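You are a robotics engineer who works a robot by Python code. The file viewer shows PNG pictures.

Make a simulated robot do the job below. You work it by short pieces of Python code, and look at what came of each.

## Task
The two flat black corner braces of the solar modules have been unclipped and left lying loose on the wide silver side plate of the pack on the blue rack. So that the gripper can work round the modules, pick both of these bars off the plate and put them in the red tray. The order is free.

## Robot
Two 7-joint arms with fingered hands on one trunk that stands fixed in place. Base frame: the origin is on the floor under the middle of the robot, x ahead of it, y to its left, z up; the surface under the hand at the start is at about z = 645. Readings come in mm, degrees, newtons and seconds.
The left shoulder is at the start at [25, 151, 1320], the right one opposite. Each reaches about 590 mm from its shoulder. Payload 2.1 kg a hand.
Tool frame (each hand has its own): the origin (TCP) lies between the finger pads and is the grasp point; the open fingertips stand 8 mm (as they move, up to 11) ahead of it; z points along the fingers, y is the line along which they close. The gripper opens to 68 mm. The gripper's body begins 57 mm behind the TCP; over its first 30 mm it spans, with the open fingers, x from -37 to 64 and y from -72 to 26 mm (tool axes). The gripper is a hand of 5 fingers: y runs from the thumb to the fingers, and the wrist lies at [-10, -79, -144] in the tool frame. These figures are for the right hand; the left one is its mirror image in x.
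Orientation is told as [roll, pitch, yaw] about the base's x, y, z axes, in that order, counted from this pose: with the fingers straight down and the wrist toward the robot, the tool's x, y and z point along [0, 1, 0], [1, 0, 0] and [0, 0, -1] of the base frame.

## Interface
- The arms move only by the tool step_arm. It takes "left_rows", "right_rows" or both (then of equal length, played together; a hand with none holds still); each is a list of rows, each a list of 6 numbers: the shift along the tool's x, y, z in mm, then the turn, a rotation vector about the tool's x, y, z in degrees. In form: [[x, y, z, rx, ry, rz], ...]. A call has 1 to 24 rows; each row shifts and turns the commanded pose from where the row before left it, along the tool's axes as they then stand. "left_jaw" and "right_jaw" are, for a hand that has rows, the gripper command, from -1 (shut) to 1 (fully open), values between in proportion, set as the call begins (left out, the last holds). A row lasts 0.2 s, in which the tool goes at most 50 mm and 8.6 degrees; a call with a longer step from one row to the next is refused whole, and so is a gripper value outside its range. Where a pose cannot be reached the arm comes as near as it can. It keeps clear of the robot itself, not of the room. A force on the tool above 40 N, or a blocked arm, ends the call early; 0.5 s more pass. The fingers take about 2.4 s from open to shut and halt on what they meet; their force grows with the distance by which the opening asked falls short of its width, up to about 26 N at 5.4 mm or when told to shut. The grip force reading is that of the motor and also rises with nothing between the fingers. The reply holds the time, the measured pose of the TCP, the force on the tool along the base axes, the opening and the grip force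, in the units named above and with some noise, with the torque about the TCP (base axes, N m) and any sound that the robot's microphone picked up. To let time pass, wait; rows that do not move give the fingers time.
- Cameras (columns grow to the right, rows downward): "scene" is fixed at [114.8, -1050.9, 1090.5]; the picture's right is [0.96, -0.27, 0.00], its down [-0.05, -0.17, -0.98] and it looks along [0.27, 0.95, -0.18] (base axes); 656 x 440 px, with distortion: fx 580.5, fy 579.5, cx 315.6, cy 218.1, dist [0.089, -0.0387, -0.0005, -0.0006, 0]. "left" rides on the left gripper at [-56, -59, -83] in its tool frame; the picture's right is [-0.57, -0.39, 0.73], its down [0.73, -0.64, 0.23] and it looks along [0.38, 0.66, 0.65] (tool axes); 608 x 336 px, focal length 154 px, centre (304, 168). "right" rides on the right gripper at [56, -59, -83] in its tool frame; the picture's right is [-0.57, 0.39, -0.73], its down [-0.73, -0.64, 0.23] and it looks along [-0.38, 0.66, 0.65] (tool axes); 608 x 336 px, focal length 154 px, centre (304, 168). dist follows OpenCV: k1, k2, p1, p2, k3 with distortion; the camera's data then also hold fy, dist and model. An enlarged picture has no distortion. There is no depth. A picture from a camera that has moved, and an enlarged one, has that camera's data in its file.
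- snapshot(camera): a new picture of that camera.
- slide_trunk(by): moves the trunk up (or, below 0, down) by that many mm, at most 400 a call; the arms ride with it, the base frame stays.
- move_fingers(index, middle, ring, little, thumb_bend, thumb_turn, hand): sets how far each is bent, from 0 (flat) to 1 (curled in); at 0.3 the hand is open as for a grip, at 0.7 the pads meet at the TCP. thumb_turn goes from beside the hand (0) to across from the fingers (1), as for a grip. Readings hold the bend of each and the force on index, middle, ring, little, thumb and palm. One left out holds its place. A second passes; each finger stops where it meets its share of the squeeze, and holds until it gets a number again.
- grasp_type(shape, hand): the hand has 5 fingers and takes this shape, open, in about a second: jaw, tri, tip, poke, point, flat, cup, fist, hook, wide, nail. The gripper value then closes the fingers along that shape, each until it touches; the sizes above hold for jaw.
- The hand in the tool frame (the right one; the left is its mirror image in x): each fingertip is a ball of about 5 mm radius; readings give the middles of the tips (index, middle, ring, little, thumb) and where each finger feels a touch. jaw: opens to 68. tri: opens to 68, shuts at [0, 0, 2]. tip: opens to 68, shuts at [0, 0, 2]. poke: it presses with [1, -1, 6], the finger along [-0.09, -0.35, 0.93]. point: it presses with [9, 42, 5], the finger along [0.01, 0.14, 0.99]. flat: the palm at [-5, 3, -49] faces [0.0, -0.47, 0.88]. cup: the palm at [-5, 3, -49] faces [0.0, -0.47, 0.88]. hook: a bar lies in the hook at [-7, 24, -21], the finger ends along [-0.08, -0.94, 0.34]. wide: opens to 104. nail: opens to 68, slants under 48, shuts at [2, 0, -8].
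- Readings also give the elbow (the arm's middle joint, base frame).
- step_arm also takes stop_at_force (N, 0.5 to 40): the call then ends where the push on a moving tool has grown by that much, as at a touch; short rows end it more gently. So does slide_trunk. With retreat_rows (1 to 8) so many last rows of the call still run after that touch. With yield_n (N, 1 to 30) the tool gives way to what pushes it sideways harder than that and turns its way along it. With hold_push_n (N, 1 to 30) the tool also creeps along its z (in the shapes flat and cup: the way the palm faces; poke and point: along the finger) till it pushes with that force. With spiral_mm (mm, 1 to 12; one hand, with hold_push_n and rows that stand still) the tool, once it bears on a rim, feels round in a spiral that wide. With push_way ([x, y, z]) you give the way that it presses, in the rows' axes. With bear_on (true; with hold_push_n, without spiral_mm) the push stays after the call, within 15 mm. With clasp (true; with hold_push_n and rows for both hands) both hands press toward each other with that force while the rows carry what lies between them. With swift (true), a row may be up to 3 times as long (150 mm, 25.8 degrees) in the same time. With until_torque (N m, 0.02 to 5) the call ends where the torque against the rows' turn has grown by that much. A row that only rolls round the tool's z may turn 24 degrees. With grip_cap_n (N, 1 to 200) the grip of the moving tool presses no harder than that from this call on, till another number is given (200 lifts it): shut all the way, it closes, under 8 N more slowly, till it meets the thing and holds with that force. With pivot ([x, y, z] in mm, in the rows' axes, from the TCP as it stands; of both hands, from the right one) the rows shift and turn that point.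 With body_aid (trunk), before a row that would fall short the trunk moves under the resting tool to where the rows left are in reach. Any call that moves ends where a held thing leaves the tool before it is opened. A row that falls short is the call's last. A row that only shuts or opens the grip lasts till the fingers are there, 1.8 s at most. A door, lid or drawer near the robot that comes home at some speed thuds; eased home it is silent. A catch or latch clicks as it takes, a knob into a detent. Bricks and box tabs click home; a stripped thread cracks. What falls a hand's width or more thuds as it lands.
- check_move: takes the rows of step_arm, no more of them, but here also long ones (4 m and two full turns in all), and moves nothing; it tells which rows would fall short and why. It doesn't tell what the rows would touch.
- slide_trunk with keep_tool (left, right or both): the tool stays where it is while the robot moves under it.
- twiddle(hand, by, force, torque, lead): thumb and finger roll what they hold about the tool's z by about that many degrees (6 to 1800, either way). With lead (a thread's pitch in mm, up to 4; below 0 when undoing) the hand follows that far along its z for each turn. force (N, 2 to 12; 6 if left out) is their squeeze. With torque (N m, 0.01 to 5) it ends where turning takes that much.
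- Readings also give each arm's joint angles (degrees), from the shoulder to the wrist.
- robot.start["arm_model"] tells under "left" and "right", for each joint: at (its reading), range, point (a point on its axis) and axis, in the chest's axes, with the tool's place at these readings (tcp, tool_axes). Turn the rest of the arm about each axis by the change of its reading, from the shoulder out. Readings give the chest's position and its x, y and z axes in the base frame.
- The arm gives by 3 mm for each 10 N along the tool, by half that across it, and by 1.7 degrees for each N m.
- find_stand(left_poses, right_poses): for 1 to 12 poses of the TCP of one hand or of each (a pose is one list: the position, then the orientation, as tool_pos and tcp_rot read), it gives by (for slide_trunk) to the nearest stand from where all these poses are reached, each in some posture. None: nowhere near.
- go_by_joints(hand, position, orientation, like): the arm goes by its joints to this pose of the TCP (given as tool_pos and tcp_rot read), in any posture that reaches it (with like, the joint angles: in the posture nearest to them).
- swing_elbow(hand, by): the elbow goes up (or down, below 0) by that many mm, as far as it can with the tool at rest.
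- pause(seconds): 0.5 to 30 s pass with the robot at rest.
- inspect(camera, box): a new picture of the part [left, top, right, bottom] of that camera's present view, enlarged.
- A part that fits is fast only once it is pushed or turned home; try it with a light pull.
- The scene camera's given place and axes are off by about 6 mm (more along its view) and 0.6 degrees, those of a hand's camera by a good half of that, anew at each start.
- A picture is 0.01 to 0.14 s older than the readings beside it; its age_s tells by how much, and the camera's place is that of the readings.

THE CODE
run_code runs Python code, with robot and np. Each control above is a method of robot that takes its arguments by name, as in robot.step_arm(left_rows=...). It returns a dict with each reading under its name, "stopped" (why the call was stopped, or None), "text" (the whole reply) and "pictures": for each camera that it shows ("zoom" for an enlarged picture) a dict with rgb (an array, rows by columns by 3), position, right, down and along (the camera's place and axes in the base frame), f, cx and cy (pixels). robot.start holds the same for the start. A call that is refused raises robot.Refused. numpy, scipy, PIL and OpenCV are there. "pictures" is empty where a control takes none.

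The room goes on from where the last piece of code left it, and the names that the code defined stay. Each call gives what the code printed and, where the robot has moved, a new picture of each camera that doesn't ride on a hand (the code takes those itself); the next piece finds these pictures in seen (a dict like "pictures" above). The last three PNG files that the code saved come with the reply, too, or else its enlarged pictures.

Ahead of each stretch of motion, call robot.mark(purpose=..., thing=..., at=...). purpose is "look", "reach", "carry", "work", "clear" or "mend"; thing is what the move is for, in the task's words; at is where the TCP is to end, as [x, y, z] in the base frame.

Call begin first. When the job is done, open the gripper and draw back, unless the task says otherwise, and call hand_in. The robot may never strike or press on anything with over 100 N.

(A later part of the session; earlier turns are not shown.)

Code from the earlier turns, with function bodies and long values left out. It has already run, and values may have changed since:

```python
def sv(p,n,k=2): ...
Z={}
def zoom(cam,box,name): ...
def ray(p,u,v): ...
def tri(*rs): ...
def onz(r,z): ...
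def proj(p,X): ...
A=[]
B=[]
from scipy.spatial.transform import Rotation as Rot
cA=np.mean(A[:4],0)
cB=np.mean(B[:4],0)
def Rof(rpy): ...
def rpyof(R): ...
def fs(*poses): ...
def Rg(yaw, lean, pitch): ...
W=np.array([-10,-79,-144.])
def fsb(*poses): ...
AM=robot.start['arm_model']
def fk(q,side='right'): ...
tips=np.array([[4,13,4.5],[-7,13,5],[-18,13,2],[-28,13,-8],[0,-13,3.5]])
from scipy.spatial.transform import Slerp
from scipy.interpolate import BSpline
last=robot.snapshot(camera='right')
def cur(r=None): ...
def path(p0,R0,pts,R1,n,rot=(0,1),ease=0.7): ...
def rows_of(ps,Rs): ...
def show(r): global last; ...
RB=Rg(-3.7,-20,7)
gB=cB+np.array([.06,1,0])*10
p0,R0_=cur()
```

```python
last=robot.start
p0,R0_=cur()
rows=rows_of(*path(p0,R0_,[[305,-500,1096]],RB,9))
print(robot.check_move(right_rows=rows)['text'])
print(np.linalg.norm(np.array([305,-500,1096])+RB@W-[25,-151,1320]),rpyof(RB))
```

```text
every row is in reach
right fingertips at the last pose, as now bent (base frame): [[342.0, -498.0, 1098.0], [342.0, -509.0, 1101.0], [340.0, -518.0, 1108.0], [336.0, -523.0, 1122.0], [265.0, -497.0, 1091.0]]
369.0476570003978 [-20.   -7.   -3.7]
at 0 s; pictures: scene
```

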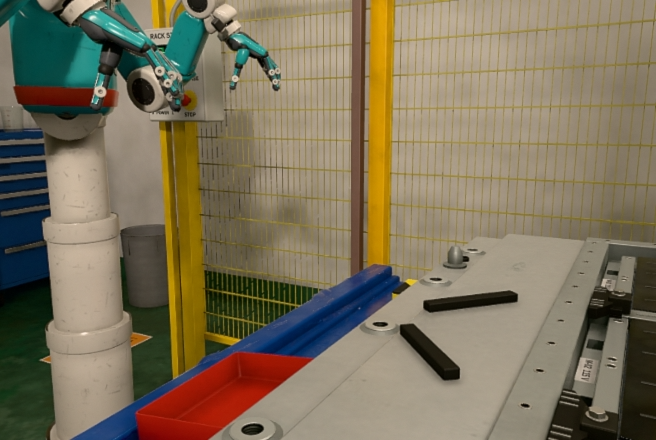

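```python
robot.mark(purpose='reach',thing='nearer black corner brace',at=[315,-505,926])
rows=rows_of(*path(p0,R0_,[[315,-505,1096]],RB,9))
r=robot.step_arm(right_rows=rows,right_jaw=0.2);last=r
print(r['stopped'],r['right_tool_pos'],r['chest position'])
if not r['stopped']:
    r=robot.slide_trunk(by=-200,keep_tool='right');last=r
    print(r['stopped'],r['right_tool_pos'],r['left_tool_pos'],r['chest position'])
if not r['stopped'] and r['right_tool_pos'][2]>1085 and r['left_tool_pos'][2]>905:
    r=robot.slide_trunk(by=-170)
show(r)
R1=robot.snapshot(camera='right')['pictures']['right'];sv(R1,'r.png')
```

```text
None [314.7, -506.0, 1096.6] [9.3, -3.5, 1319.5]
None [315.5, -506.5, 1097.7] [298.8, -8.9, 930.7] [22.0, -3.5, 1120.1]
stopped None
time 9.1
left_tool_pos [301.0, -8.6, 752.3]
left_force [0.2, 0.1, 1.0]
left_elbow [121.9, 84.8, 747.0]
right_tool_pos [314.4, -504.8, 927.8]
right_tcp_rot [-19.9, -6.9, -3.8]
right_force [0.4, 0.7, -0.3]
right_ft_torque [-0.03, -0.02, -0.01]
right_gripper_width 41.4
right_grasp_force 0.1
right_shape jaw
right_bend [0.46, 0.46, 0.46, 0.46, 0.45, 1.0]
right_finger forces [0.0, 0.1, 0.0, 0.0, 0.1, 0.0]
right_fingertips [[3.9, 25.5, 2.8], [-6.7, 25.3, 3.3], [-18.1, 25.6, 0.6], [-27.9, 27.2, -8.0], [-0.1, -26.4, 2.0]]
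right_joint angles [34.9, 77.7, 27.3, 75.9, 59.7, -87.3, -29.2]
right_elbow [92.8, -367.8, 922.9]
chest position [42.6, -2.4, 951.0]
chest axes [[0.9839, 0.0005, -0.1787], [0.0, 1.0, 0.0027], [0.1787, -0.0027, 0.9839]]
at 9 s; pictures: scene, r.png
```

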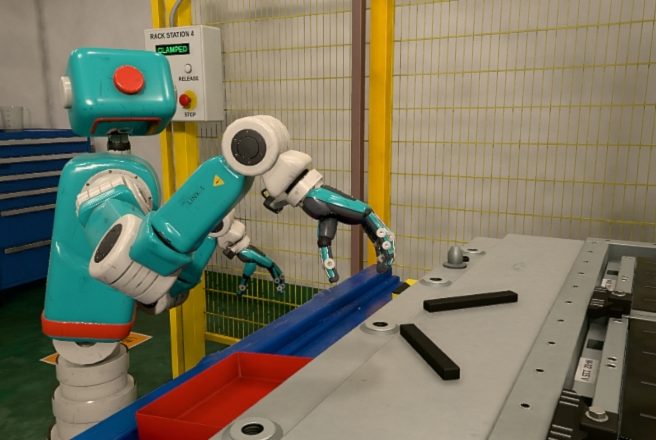

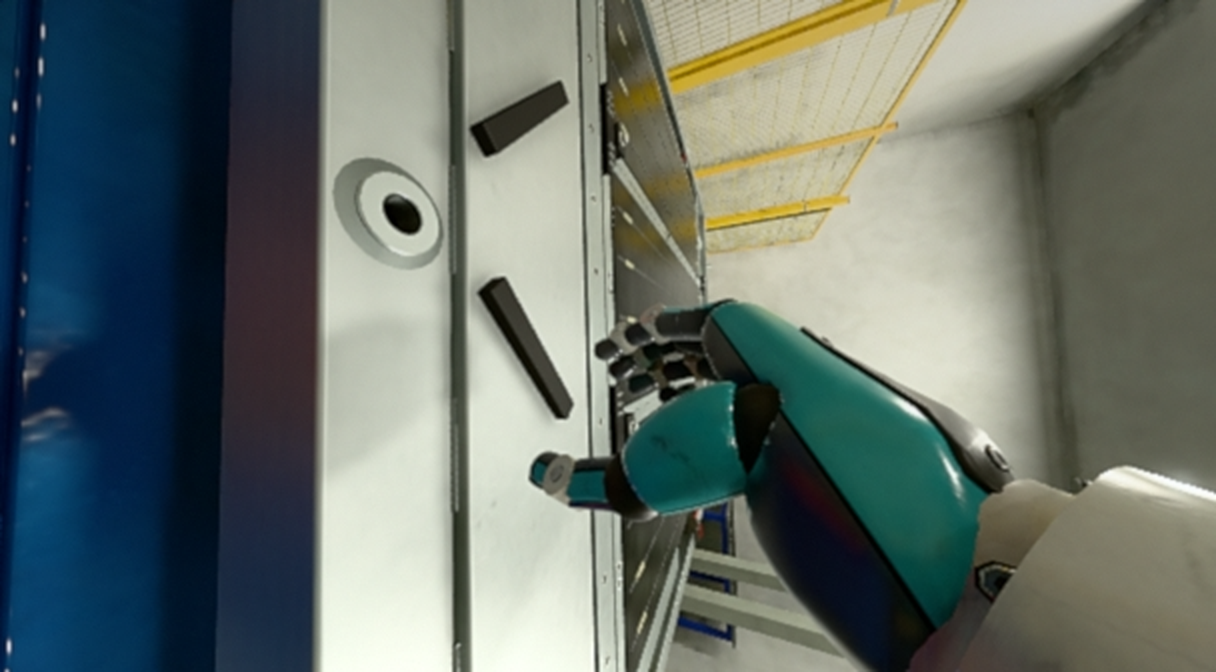

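```python
zoom('right',[220,35,300,85],'a1');zoom('right',[220,130,300,215],'b1');zoom('scene',[300,220,420,300],'h1')
for n in ('a1','b1','h1'): sv(Z[n],n+'.png')
p,R=cur()
print([proj(Z['h1'],p+R@np.array(t))*2 for t in last['right_fingertips']])
print([proj(R1,p+R@np.array(t))*2 for t in last['right_fingertips']])
print([proj(Z['a1'],x)*2 for x in A]);print([proj(Z['b1'],x)*2 for x in B])
rows=rows_of(*path(p,R,[[gB[0],gB[1],905],[gB[0],gB[1],858]],RB,9))
print(robot.check_move(right_rows=rows)['text'])
```

```text
a1 (336, 608, 3) {'position': array([ 255.4, -419.5,  979.1]), 'right': array([ 0.3, -0.3,  0.9]), 'down': array([-0.7, -0.7, -0. ]), 'along': array([ 0.7, -0.6, -0.4]), 'f': 1035.4, 'cx': 599.7, 'cy': 893.8, 'age_s': 0.027}
b1 (336, 608, 3) {'position': array([ 255.4, -419.5,  979.1]), 'right': array([ 0.3, -0.3,  0.9]), 'down': array([-0.7, -0.7, -0. ]), 'along': array([ 0.7, -0.6, -0.4]), 'f': 609.1, 'cx': 477.9, 'cy': 150.2, 'age_s': 0.027}
h1 (444, 656, 3) {'position': array([  114.8, -1050.9,  1090.5]), 'right': array([ 1. , -0.3,  0. ]), 'down': array([-0. , -0.2, -1. ]), 'along': array([ 0.3,  0.9, -0.2]), 'f': 3180.1, 'cx': 85.4, 'cy': -7.7, 'age_s': 0.05}
[array([889.2, 556.4]), array([918.1, 553.3]), array([948.6, 514.3]), array([976.1, 409.1]), array([370.8, 639.8])]
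[array([607.1, 347.3]), array([619.9, 365.3]), array([638.8, 381.7]), array([667. , 391.4]), array([552. , 465.5])]
[array([400. , 384.2]), array([505.6, 593.4]), array([922. ,  91.4]), array([971.5, 243.1]), array([414.6, 628.5])]
[array([522.4, 142.1]), array([576.6,  81.9]), array([808. , 639.5]), array([838.3, 576.5]), array([763.6, 638.2])]
every row is in reach
right fingertips at the last pose, as now bent (base frame): [[397.0, -535.0, 857.0], [396.0, -545.0, 860.0], [395.0, -555.0, 867.0], [395.0, -561.0, 878.0], [346.0, -535.0, 853.0]]
at 9 s; pictures: scene, a1.png, b1.png, h1.png
```

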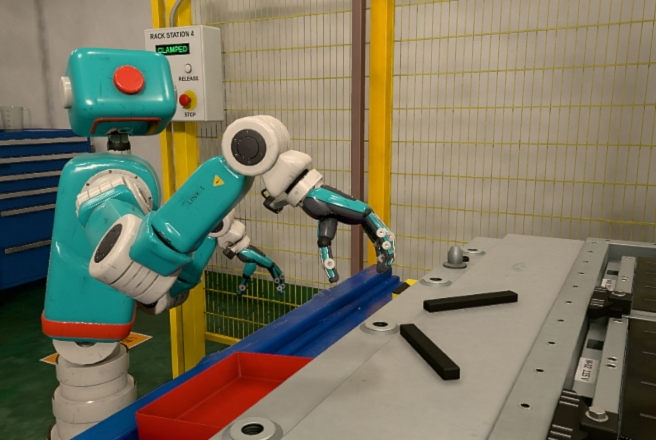

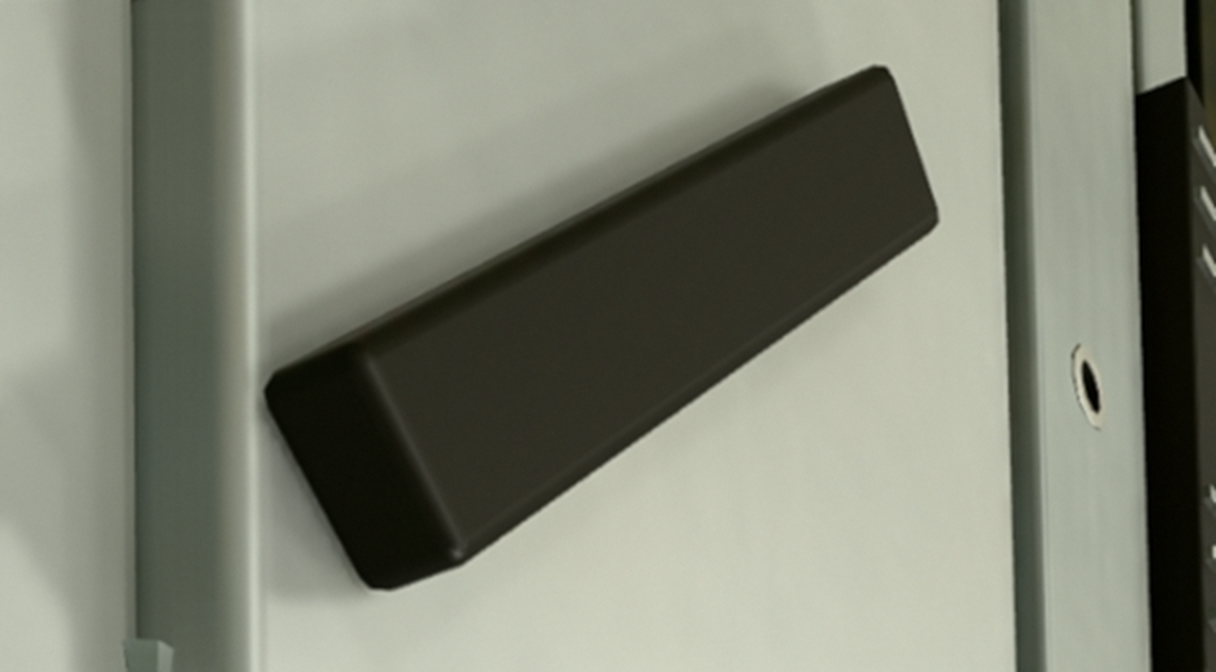

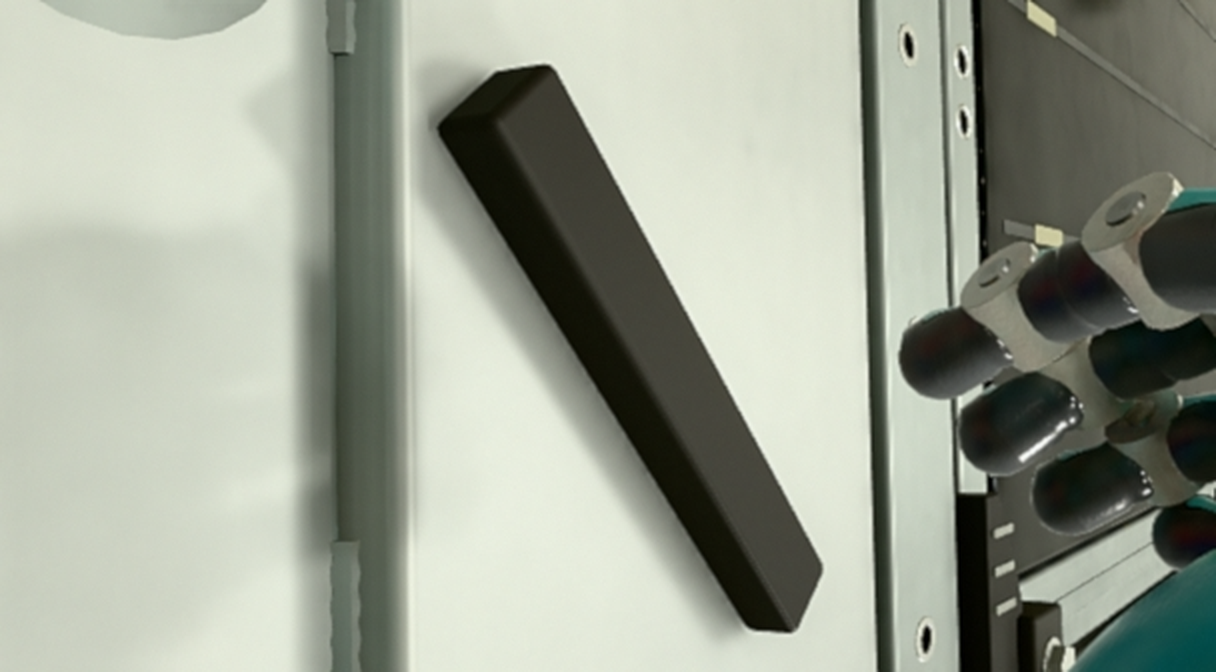

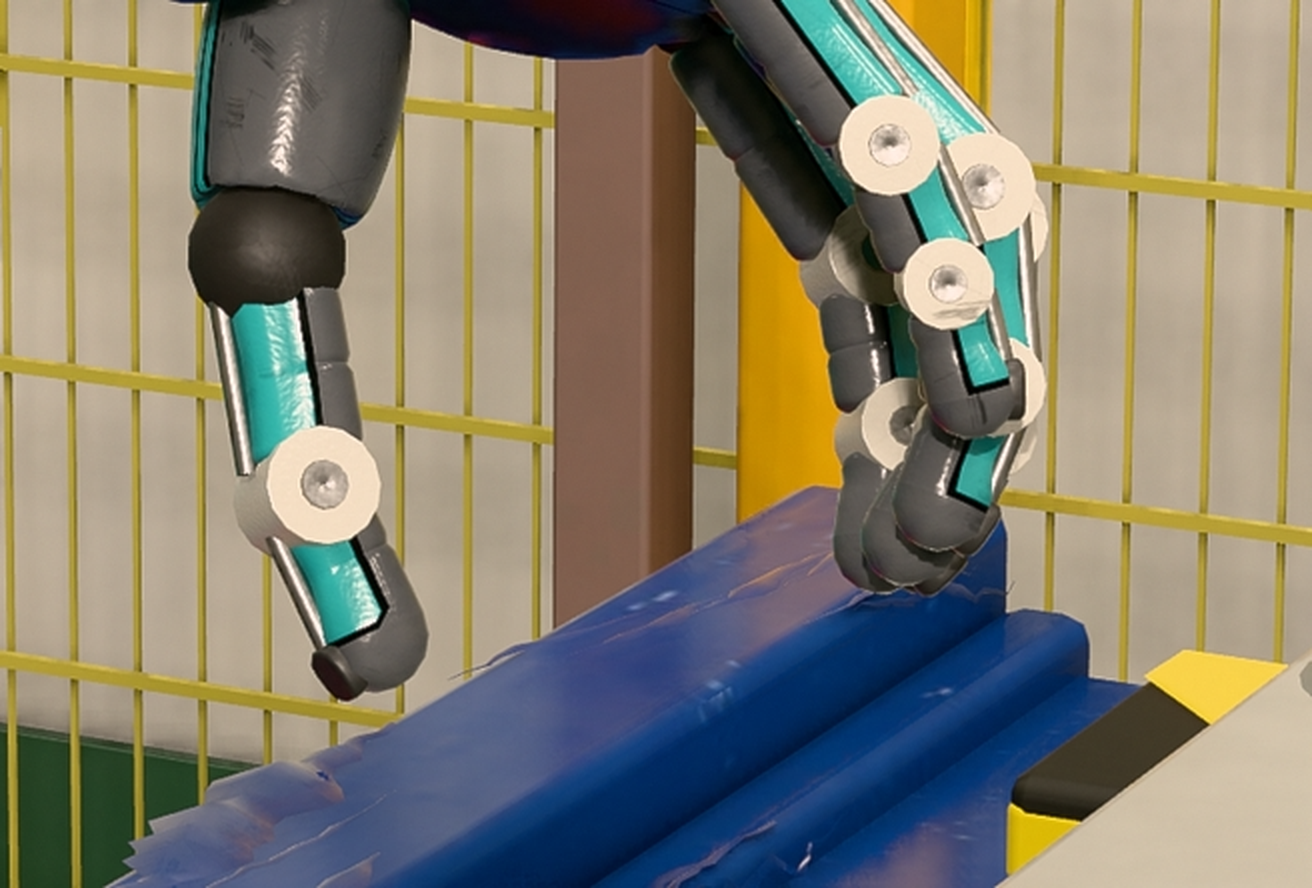

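```python
from scipy.optimize import least_squares
obs=[]
sA=[(270,114),(293,129),(584,75),(612,88),(293,159)];sB=[(182,203),(235,198),(342,367),(402,361),(341,406)]
rA=[(418,470),(482,548),(703,111),(752,181),(438,573)];rB=[(521,108),(556,59),(872,611),(906,556),(830,622)]
aA=[(362,345),(463,560),(886,63),(940,220),(374,594)];aB=[(497,120),(551,63),(795,633),(824,568),(749,630)]
for i in range(5):
    obs+=[('zs',0,i,sA[i],1),('zs',0,5+i,sB[i],1),('zrA',1,i,rA[i],2),('zrB',1,5+i,rB[i],2),('a1',2,i,aA[i],2),('b1',2,5+i,aB[i],2)]
tp=[p+R@np.array(t) for t in last['right_fingertips']]
fix=[('h1',0,tp[4],(375,640),2),('h1',0,tp[0],(885,540),2),('h1',0,tp[3],(968,385),2),('b1',2,tp[0],(947,352),2),('b1',2,tp[1],(1005,428),2)]
def adj(c,x):
    M=np.stack([c['right'],c['down'],c['along']],1);M2=M@Rot.from_rotvec(x[3:],degrees=True).as_matrix()
    return dict(c,position=c['position']+M@x[:3],right=M2[:,0],down=M2[:,1],along=M2[:,2])
def res(x):
    cs=[x[:6],x[6:12]+x[12:18],x[6:12]+x[18:24]];P=x[24:].reshape(-1,3);o=[]
    for n,c,i,uv,k in obs: o+=list((proj(adj(Z[n],cs[c]),P[i])-np.array(uv)/k)/Z[n]['f']*np.linalg.norm(P[i]-Z[n]['position'])/0.6)
    for n,c,X,uv,k in fix: o+=list((proj(adj(Z[n],cs[c]),X)-np.array(uv)/k)/Z[n]['f']*np.linalg.norm(X-Z[n]['position'])/1.2)
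    o+=list(x[:6]/[4,4,8,.4,.4,.4])+list(x[6:12]/[2,2,4,.3,.3,.3])+list(x[12:18]/[.6,.6,.6,.15,.15,.15])+list(x[18:24]/[.6,.6,.6,.15,.15,.15])
    return np.array(o)
sol=least_squares(res,np.r_[np.zeros(24),np.array(A+B).ravel()]);print(sol.cost,sol.x[:24]);P=sol.x[24:].reshape(-1,3);print(P)
cA=P[:4].mean(0);cB=P[5:9].mean(0);dA=P[2]+P[3]-P[0]-P[1];dB=P[5]+P[6]-P[7]-P[8]
print(cA,cB,np.degrees(np.arctan2(dA[1],dA[0])),np.degrees(np.arctan2(dB[1],dB[0])))
xs=sol.x[:6];xr=sol.x[6:12]
for a,b in [((364,148),(388,87)),((52,335),(332,595)),((374,227),(415,140))]:
    print(tri(ray(adj(Z['zt'],xs),*a),ray(adj(Z['zrT'],xr+sol.x[12:18]),b[0]/2,b[1]/2)))
```

```text
6.884382668469144 [ 1.1 -0.5  5.4 -0.2 -0.   0.5  0.2 -0.3  1.9  0.3 -0.1  0.2 -0.2 -0.1
 -0.1  0.1 -0.1  0.   0.2  0.1  0.1 -0.   0.1  0. ]
[[ 431.8 -418.7  856.6]
 [ 432.4 -434.5  856.4]
 [ 556.8 -412.5  856.4]
 [ 557.5 -428.2  856.4]
 [ 432.6 -434.6  846.1]
 [ 370.2 -486.3  857. ]
 [ 386.1 -487.2  856.2]
 [ 362.8 -599.3  856.1]
 [ 378.4 -600.8  856. ]
 [ 362.8 -599.6  845.8]]
[ 494.6 -423.4  856.5] [ 374.4 -543.4  856.3] 2.86263259805184 86.19076489433007
(array([ 234.3, -150.8,  701.9]), [1.0, 1.0])
(array([  81.1, -304. ,  702.4]), [1.6, 1.6])
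(array([ 238.2, -159.4,  662.2]), [0.4, 0.4])
at 9 s; pictures: none, as the robot has not moved
```

```python
uB=dB/np.linalg.norm(dB);uA=-dA/np.linalg.norm(dA)
for name,c,u,yaw,sg,pitch in (('B',cB,uB,-3.8,-1,5),('A',cA,uA,-87.1,1,9)):
  for off in (5,10,15):
    for lean in (14,17,20,23):
        Rr=Rg(yaw,sg*lean,pitch);g=c+u*off;g[2]=854
        t=robot.check_move(right_rows=rows_of(*path(p,R,[[g[0],g[1],905],g],Rr,18)))['text']
        print(name,off,lean,round(np.linalg.norm(g+Rr@W-[60.5,-150.7,948])),t.split('\n')[0][:200])
```

```text
B 5 14 424 every row is in reach
B 5 17 418 every row is in reach
B 5 20 412 every row is in reach
B 5 23 406 every row is in reach
B 10 14 420 every row is in reach
B 10 17 414 every row is in reach
B 10 20 408 every row is in reach
B 10 23 402 every row is in reach
B 15 14 416 every row is in reach
B 15 17 410 every row is in reach
B 15 20 404 every row is in reach
B 15 23 398 every row is in reach
A 5 14 419 every row is in reach
A 5 17 413 every row is in reach
A 5 20 407 every row is in reach
A 5 23 401 every row is in reach
A 10 14 415 every row is in reach
A 10 17 409 every row is in reach
A 10 20 403 every row is in reach
A 10 23 397 every row is in reach
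A 15 14 411 every row is in reach
A 15 17 404 every row is in reach
A 15 20 398 every row is in reach
A 15 23 392 every row is in reach
at 9 s; pictures: scene
```

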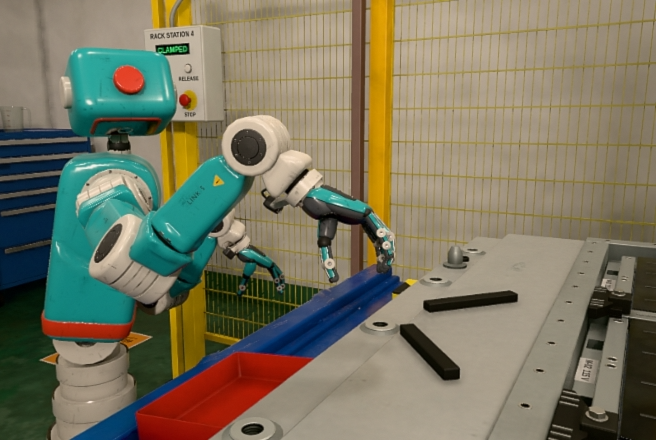

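```python
RB=Rg(-3.8,-18,5);gB=cB+uB*10;gB[2]=854.5
robot.mark(purpose='reach',thing='nearer black corner brace',at=[float(x) for x in gB])
p,R=cur()
r=robot.step_arm(right_rows=rows_of(*path(p,R,[[gB[0],gB[1],900],[gB[0],gB[1],862]],RB,9,ease=0.95)),right_jaw=-0.05);show(r)
zoom('scene',[380,300,490,390],'h2');zoom('right',[240,130,360,250],'b2');sv(Z['h2'],'h2.png');sv(Z['b2'],'b2.png')
```

```text
stopped None
time 11.4
left_tool_pos [300.4, -8.7, 750.4]
left_force [-0.5, 0.7, -0.7]
left_elbow [119.7, 88.4, 746.3]
right_tool_pos [376.1, -535.9, 861.0]
right_tcp_rot [-18.0, -5.2, -3.9]
right_force [0.1, 1.0, -0.4]
right_ft_torque [0.02, 0.01, 0.0]
right_gripper_width 31.7
right_grasp_force 0.0
right_shape jaw
right_bend [0.51, 0.51, 0.51, 0.52, 0.52, 1.0]
right_finger forces [0.1, 0.1, 0.1, 0.0, 0.0, 0.0]
right_fingertips [[4.5, 21.5, 1.1], [-6.8, 20.3, 3.2], [-17.6, 20.5, -0.5], [-27.6, 22.0, -8.1], [0.2, -20.4, 2.0]]
right_joint angles [74.3, 66.1, -11.3, 42.5, 52.5, -70.7, -43.8]
right_elbow [153.0, -349.0, 928.0]
right joints allow a turn about the tool's z of [110.0, 0.0]
chest position [43.7, -2.4, 951.6]
chest axes [[0.9839, 0.0005, -0.1786], [0.0, 1.0, 0.0028], [0.1786, -0.0027, 0.9839]]
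h2 (444, 656, 3) {'position': array([  114.8, -1050.9,  1090.5]), 'right': array([ 1. , -0.3,  0. ]), 'down': array([-0. , -0.2, -1. ]), 'along': array([ 0.3,  0.9, -0.2]), 'f': 2880.2, 'cx': -259.7, 'cy': -403.9, 'age_s': 0.063}
b2 (336, 608, 3) {'position': array([ 319.1, -451.3,  916.2]), 'right': array([ 0.3, -0.3,  0.9]), 'down': array([-0.7, -0.7, -0. ]), 'along': array([ 0.7, -0.6, -0.4]), 'f': 431.4, 'cx': 315.2, 'cy': 106.4, 'age_s': 0.039}
at 11 s; pictures: scene, h2.png, b2.png
```

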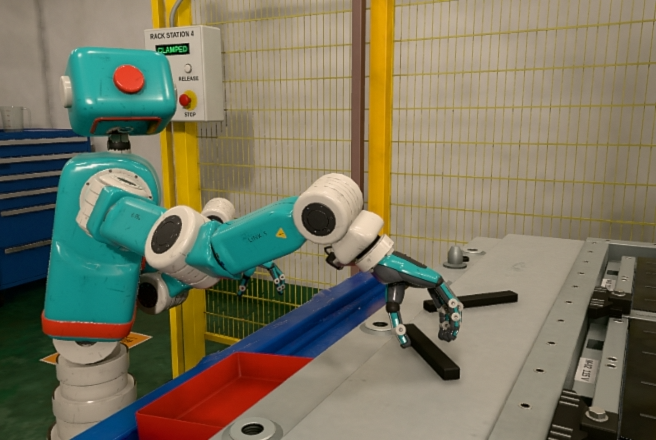

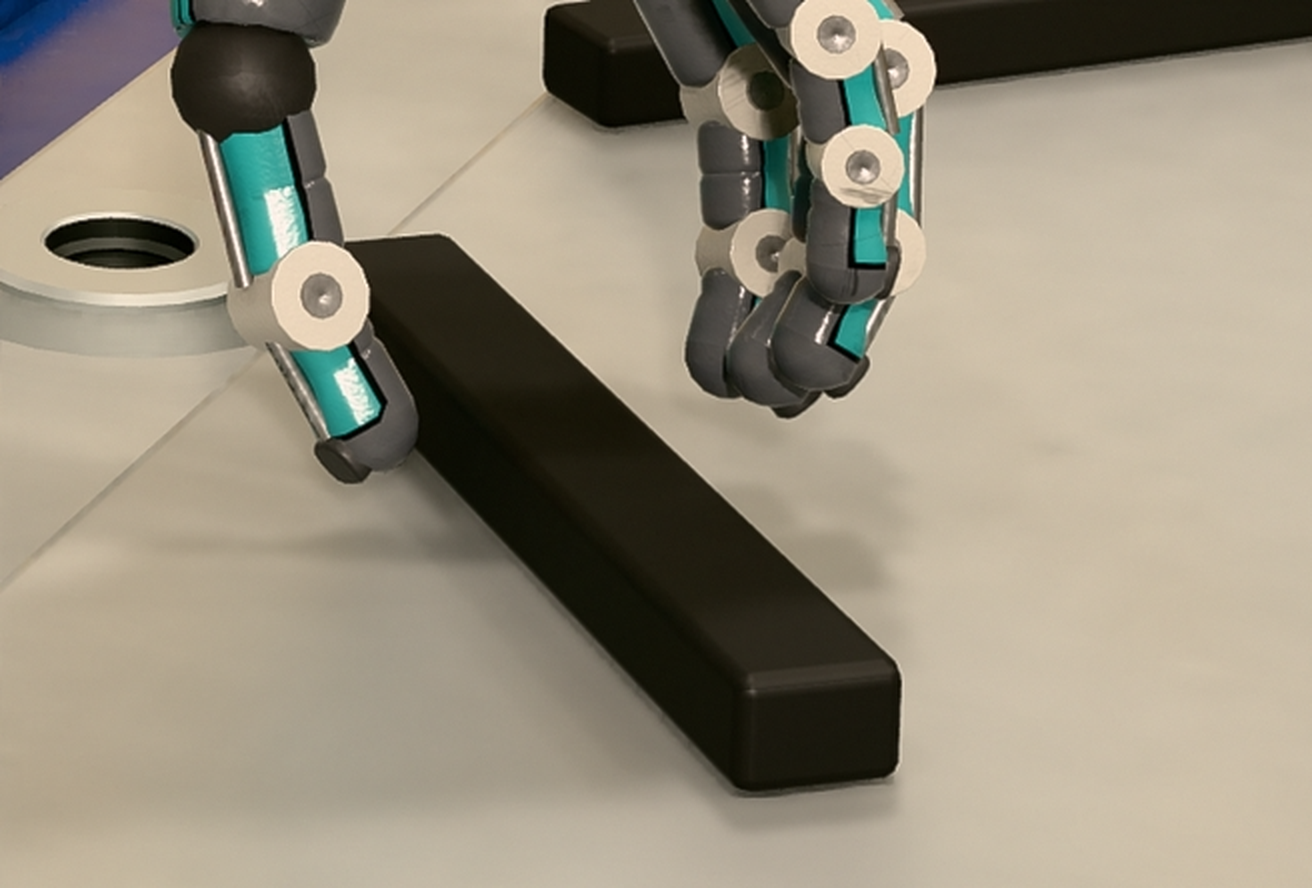

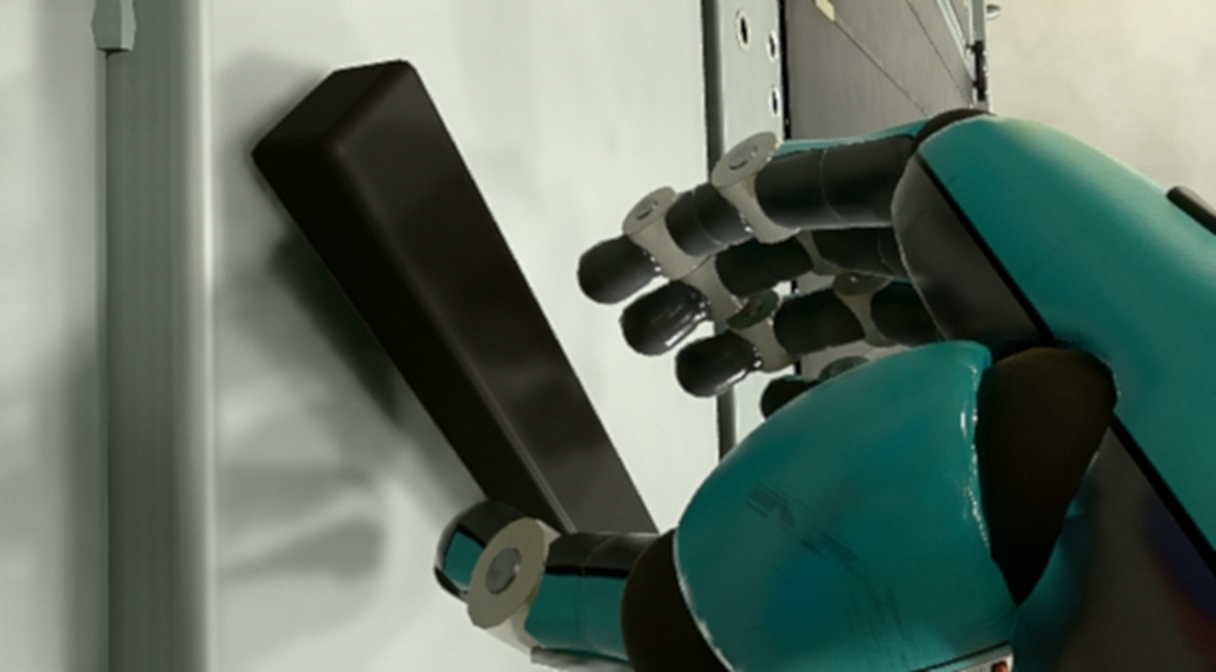

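```python
p,R=cur()
def lin(R,d,n): return [[float(x) for x in np.r_[R.T@np.array(d)/n,0,0,0]]]*n
r=robot.step_arm(right_rows=lin(R,[-1,0,-7.5],5),stop_at_force=2.5);last=r
print(r['stopped'],r['right_tool_pos'],r['right_force'],r['right_finger forces'])
if abs(r['right_force'][2])<8:
    r=robot.step_arm(right_rows=[[0]*6],right_jaw=-1);show(r)
zoom('scene',[380,300,490,390],'h2');zoom('right',[240,130,360,250],'b2');sv(Z['h2'],'h2.png');sv(Z['b2'],'b2.png')
```

```text
stopped in row 5 (right hand): the force on the tool changed by as much as was asked; the commanded pose now lies on the row's line, as far along as the tool got [375.0, -535.4, 855.2] [0.4, 0.1, -0.1] [0.1, 0.0, 0.0, 0.1, 0.4, 0.1]
stopped None
time 14.8
left_tool_pos [300.4, -8.8, 750.3]
left_force [-0.1, 0.1, 0.1]
left_elbow [119.7, 88.4, 746.3]
right_tool_pos [374.9, -535.4, 855.7]
right_tcp_rot [-18.2, -5.3, -3.9]
right_force [0.0, -0.3, 2.3]
right_mean force [-0.06, 0.04, 0.83]
right_ft_torque [-0.02, 0.01, 0.05]
right_gripper_width 9.2
right_grasp_force 25.8
right_shape jaw
right_bend [0.64, 0.64, 0.67, 0.7, 0.61, 1.0]
right_finger forces [10.6, 6.3, 4.8, 0.1, 19.8, 0.0]
right_fingertips [[3.4, 9.3, 2.1], [-6.6, 9.6, 2.9], [-17.7, 7.2, 1.2], [-28.7, 6.3, -7.8], [1.4, -10.5, 2.1]]
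right_touch [[2.8, 7.8, 2.7], [-6.3, 7.3, 2.9], [-18.3, 5.7, 4.7], None, [0.9, -8.6, 1.7]]
right_joint angles [72.3, 66.3, -10.6, 43.0, 53.3, -70.0, -43.7]
right_elbow [151.8, -349.3, 930.1]
right joints allow a turn about the tool's z of [100.0, 0.0]
chest position [43.5, -2.2, 951.6]
chest axes [[0.984, 0.0004, -0.1784], [0.0, 1.0, 0.0025], [0.1784, -0.0025, 0.9839]]
h2 (444, 656, 3) {'position': array([  114.8, -1050.9,  1090.5]), 'right': array([ 1. , -0.3,  0. ]), 'down': array([-0. , -0.2, -1. ]), 'along': array([ 0.3,  0.9, -0.2]), 'f': 2880.2, 'cx': -259.7, 'cy': -403.9, 'age_s': 0.071}
b2 (336, 608, 3) {'position': array([ 318.2, -451.5,  911.2]), 'right': array([ 0.3, -0.3,  0.9]), 'down': array([-0.7, -0.7, -0. ]), 'along': array([ 0.7, -0.6, -0.4]), 'f': 431.4, 'cx': 315.2, 'cy': 106.4, 'age_s': 0.047}
at 15 s; pictures: scene, h2.png, b2.png
```

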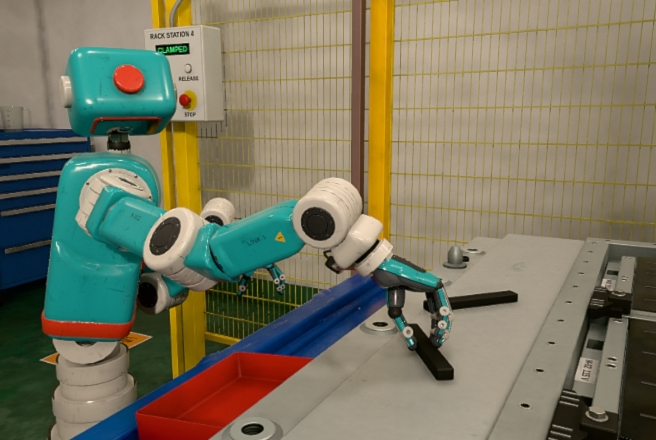

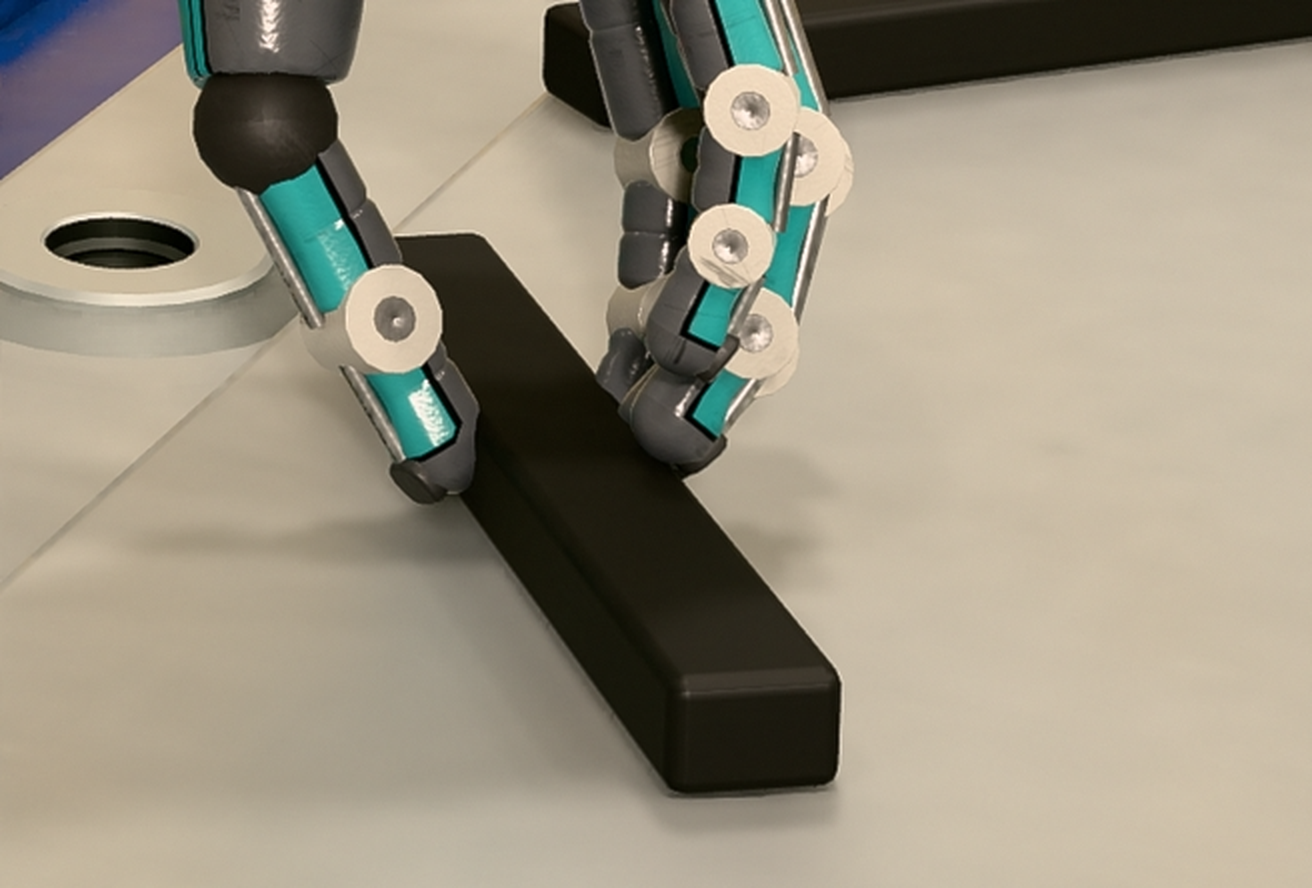

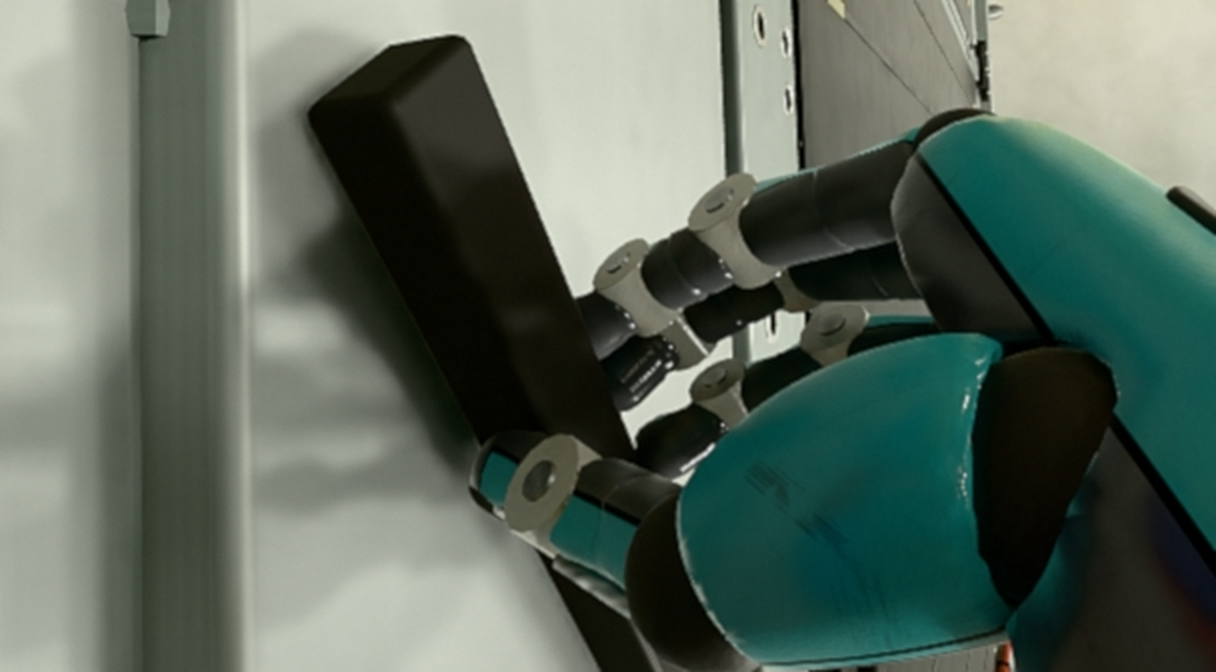

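```python
for e in (120,130,140,144):
    q=list(AM['right']['at']);q[3]=e;_,_,pts=fk(q);print(e,np.linalg.norm(pts[5]-pts[1]))
ct=adj(Z['zrT'],xr+sol.x[12:18])
T=np.array([onz(ray(ct,u/2,v/2),702) for u,v in [(385,85),(841,174),(850,560),(330,600)]]);tc=T.mean(0);print(T,tc)
eL=np.array([.7071,.7071,0]);eN=np.array([.7071,-.7071,0])
p,R=cur()
def rz(a): return Rot.from_euler('z',a,degrees=True).as_matrix()
for yaw,l,n in ((-45,0,35),(-45,0,-30),(45,-40,-10),(-4,-30,10)):
    Rp=rz(yaw+6)@R;g=tc+eL*l+eN*n;g[2]=672
    t=robot.check_move(right_rows=rows_of(*path(p,R,[p+[0,0,60],[g[0],g[1],915],g],Rp,20,rot=(.1,.8))))['text']
    print('B',yaw,g,round(np.linalg.norm(g+Rp@W-[60.5,-150.7,948])),g+Rp@np.array([56,-59,-83]),t.split('\nright fingertips')[0][:400])
for yaw,l,n in ((-45,-10,35),(-45,-20,-15),(-45,-20,-25),(45,30,10),(0,30,0)):
    Rp=Rg(yaw,18,9);g=tc+eL*l+eN*n;g[2]=673
    t=robot.check_move(right_rows=rows_of(*path(p,R,[p+[0,0,60],[g[0],g[1],915],g],Rp,20,rot=(.1,.8))))['text']
    print('A',yaw,g,round(np.linalg.norm(g+Rp@W-[60.5,-150.7,948])),g+Rp@np.array([56,-59,-83]),t.split('\nright fingertips')[0][:400])
```

```text
120 254.30686378808065
130 223.94310294571417
140 191.90910195690367
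144 178.6861415407385
[[ 233.  -150.   702. ]
 [ 375.8 -270.3  702. ]
 [ 212.8 -433.7  702. ]
 [  77.9 -305.2  702. ]] [ 224.9 -289.8  702. ]
B -45 [ 249.6 -314.5  672. ] 219 [ 256.3 -212.7  727.6] right hand would fall short: row 13, 14 (row 13: joint 4, 6 at its end (1 is at the shoulder); short by 27.0 mm and 3.0 degrees; another posture of the arm reaches the last pose; with body_aid the robot looks for a place from which the rows are in reach)
B -45 [ 203.7 -268.6  672. ] 178 [ 210.3 -166.7  727.6] right hand would fall short: row 11, 12, 13, 14, 15, 16, 17, 18, 19, 20 (row 11: joint 4, 6 at its end (1 is at the shoulder); short by 21.0 mm and 2.0 degrees; the last pose is in reach with the trunk moved by 50.0 mm; with body_aid the robot looks for a place from which the rows are in reach)
B 45 [ 189.5 -311.   672. ] 252 [  87.7 -304.3  727.6] every row is in reach
B -4 [ 210.7 -318.1  672. ] 202 [ 149.  -236.8  727.6] right hand would fall short: row 12, 13, 14, 15, 16 (row 12: joint 4 at its end (1 is at the shoulder); short by 12.0 mm and 0.0 degrees; another posture of the arm reaches the last pose; with body_aid the robot looks for a place from which the rows are in reach)
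A -45 [ 242.6 -321.6  673. ] 221 [ 210.2 -250.2  758.8] right hand would fall short: row 13, 14 (row 13: joint 4 at its end (1 is at the shoulder); short by 19.0 mm and 3.0 degrees; another posture of the arm reaches the last pose; with body_aid the robot looks for a place from which the rows are in reach)
A -45 [ 200.1 -293.3  673. ] 193 [ 167.8 -221.9  758.8] right hand would fall short: row 11, 12, 13, 14, 15, 16 (row 11: joint 4, 6 at its end (1 is at the shoulder); short by 3.0 mm and 0.0 degrees; another posture of the arm reaches the last pose; with body_aid the robot looks for a place from which the rows are in reach)
A -45 [ 193.1 -286.2  673. ] 188 [ 160.7 -214.9  758.8] right hand would fall short: row 11, 12, 13, 14, 15, 16, 17 (row 11: joint 4, 6 at its end (1 is at the shoulder); short by 8.0 mm and 1.0 degrees; another posture of the arm reaches the last pose; with body_aid the robot looks for a place from which the rows are in reach)
A 45 [ 253.2 -275.6  673. ] 323 [ 181.8 -308.   758.8] every row is in reach
A 0 [ 246.1 -268.6  673. ] 247 [ 172.8 -240.9  758.8] every row is in reach
at 15 s; pictures: scene
```

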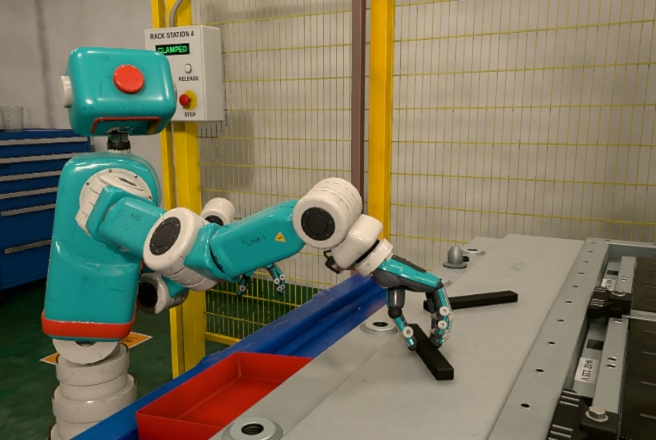

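```python
p,R=cur()
RpB=rz(51)@R;g=tc+eL*-35+eN*-5;g[2]=688
ps,Rs=path(p,R,[p+[0,0,70],[g[0]+12,g[1]-12,905],g+[0,0,70],g],RpB,20,rot=(.08,.62),ease=0.92)
rows=rows_of(ps,Rs)
endB=R.T@np.array([-7,-67,-10])
print(np.array([[*a,(a+b@endB)@eN,(a+b@endB)[2]] for a,b in zip(ps,Rs)]))
t=robot.check_move(right_rows=rows)['text'];print(t,np.linalg.norm(np.array(rows)[:,3:],axis=1).max())
ok=all(((a+b@endB)@eN<500 or (a+b@endB)[2]>860) for a,b in zip(ps[3:],Rs[3:]))
if t.startswith('every row') and ok:
    robot.mark(purpose='carry',thing='nearer black corner brace to the red tray',at=[float(g[0]),float(g[1]),672])
    r=robot.step_arm(right_rows=rows);show(r)
    R2=robot.snapshot(camera='right')['pictures']['right'];sv(R2,'r.png');zoom('scene',[120,300,330,440],'t1');sv(Z['t1'],'t1.png')
```

```text
[[ 374.9 -535.4  855.7  686.1  845.7]
 [ 374.8 -535.2  860.9  685.9  850.9]
 [ 373.6 -533.7  872.1  684.   862.1]
 [ 369.1 -528.   887.1  676.7  877.1]
 [ 359.3 -515.4  901.3  663.6  891.3]
 [ 344.7 -496.8  910.9  644.3  900.9]
 [ 327.1 -474.4  915.7  620.2  905.7]
 [ 307.6 -449.5  916.6  592.8  906.6]
 [ 286.9 -423.   914.7  563.   904.7]
 [ 265.5 -395.6  909.9  531.5  899.9]
 [ 244.1 -368.5  901.   499.2  891. ]
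 [ 224.2 -343.3  885.4  468.4  875.4]
 [ 208.9 -324.4  860.6  444.5  850.6]
 [ 202.4 -316.8  828.7  434.4  818.7]
 [ 200.1 -314.5  797.2  431.3  787.2]
 [ 198.5 -312.9  768.4  429.   758.4]
 [ 197.5 -311.9  742.8  427.6  732.8]
 [ 196.9 -311.3  721.3  426.8  711.3]
 [ 196.7 -311.1  704.6  426.4  694.6]
 [ 196.6 -311.   693.2  426.3  683.2]
 [ 196.6 -311.   688.   426.3  678. ]]
every row is in reach
right fingertips at the last pose, as now bent (base frame): [[199.0, -300.0, 687.0], [205.0, -306.0, 690.0], [211.0, -316.0, 695.0], [214.0, -323.0, 706.0], [186.0, -317.0, 687.0]] 6.872722222222232
stopped stopped in row 7 (left hand): the arm was blocked (arm near the robot's body); the commanded pose is now the measured one
time 16.5
left_tool_pos [300.6, -8.8, 750.1]
left_force [0.1, -0.2, -0.1]
left_elbow [117.2, 87.4, 745.1]
right_tool_pos [349.1, -501.4, 909.6]
right_tcp_rot [-18.0, -4.9, 2.6]
right_force [-0.1, -0.2, -0.4]
right_ft_torque [0.02, 0.01, -0.01]
right_gripper_width 6.8
right_grasp_force 26.3
right_shape jaw
right_bend [0.65, 0.61, 0.71, 0.71, 0.61, 1.0]
right_finger forces [13.2, 10.7, 1.2, 0.1, 23.3, 0.1]
right_fingertips [[2.6, 8.8, 2.4], [-3.9, 11.7, 4.2], [-18.9, 3.8, -1.0], [-28.5, 5.3, -8.3], [-3.9, -10.4, 1.6]]
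right_touch [[3.7, 7.2, 1.7], [-4.3, 10.3, 2.6], [-15.9, 2.9, 4.5], None, [-3.7, -7.7, 1.0]]
right_joint angles [63.6, 75.5, -4.4, 63.2, 63.4, -83.1, -37.1]
right_elbow [121.1, -362.8, 934.0]
right joints allow a turn about the tool's z of [140.0, -20.0]
chest position [42.4, -3.2, 949.8]
chest axes [[0.9838, 0.0005, -0.1793], [0.0, 1.0, 0.0028], [0.1793, -0.0028, 0.9838]]
t1 (444, 656, 3) {'position': array([  114.8, -1050.9,  1090.5]), 'right': array([ 1. , -0.3,  0. ]), 'down': array([-0. , -0.2, -1. ]), 'along': array([ 0.3,  0.9, -0.2]), 'f': 1832.6, 'cx': 610.6, 'cy': -253.3, 'age_s': 0.052}
at 16 s; pictures: scene, r.png, t1.png
```

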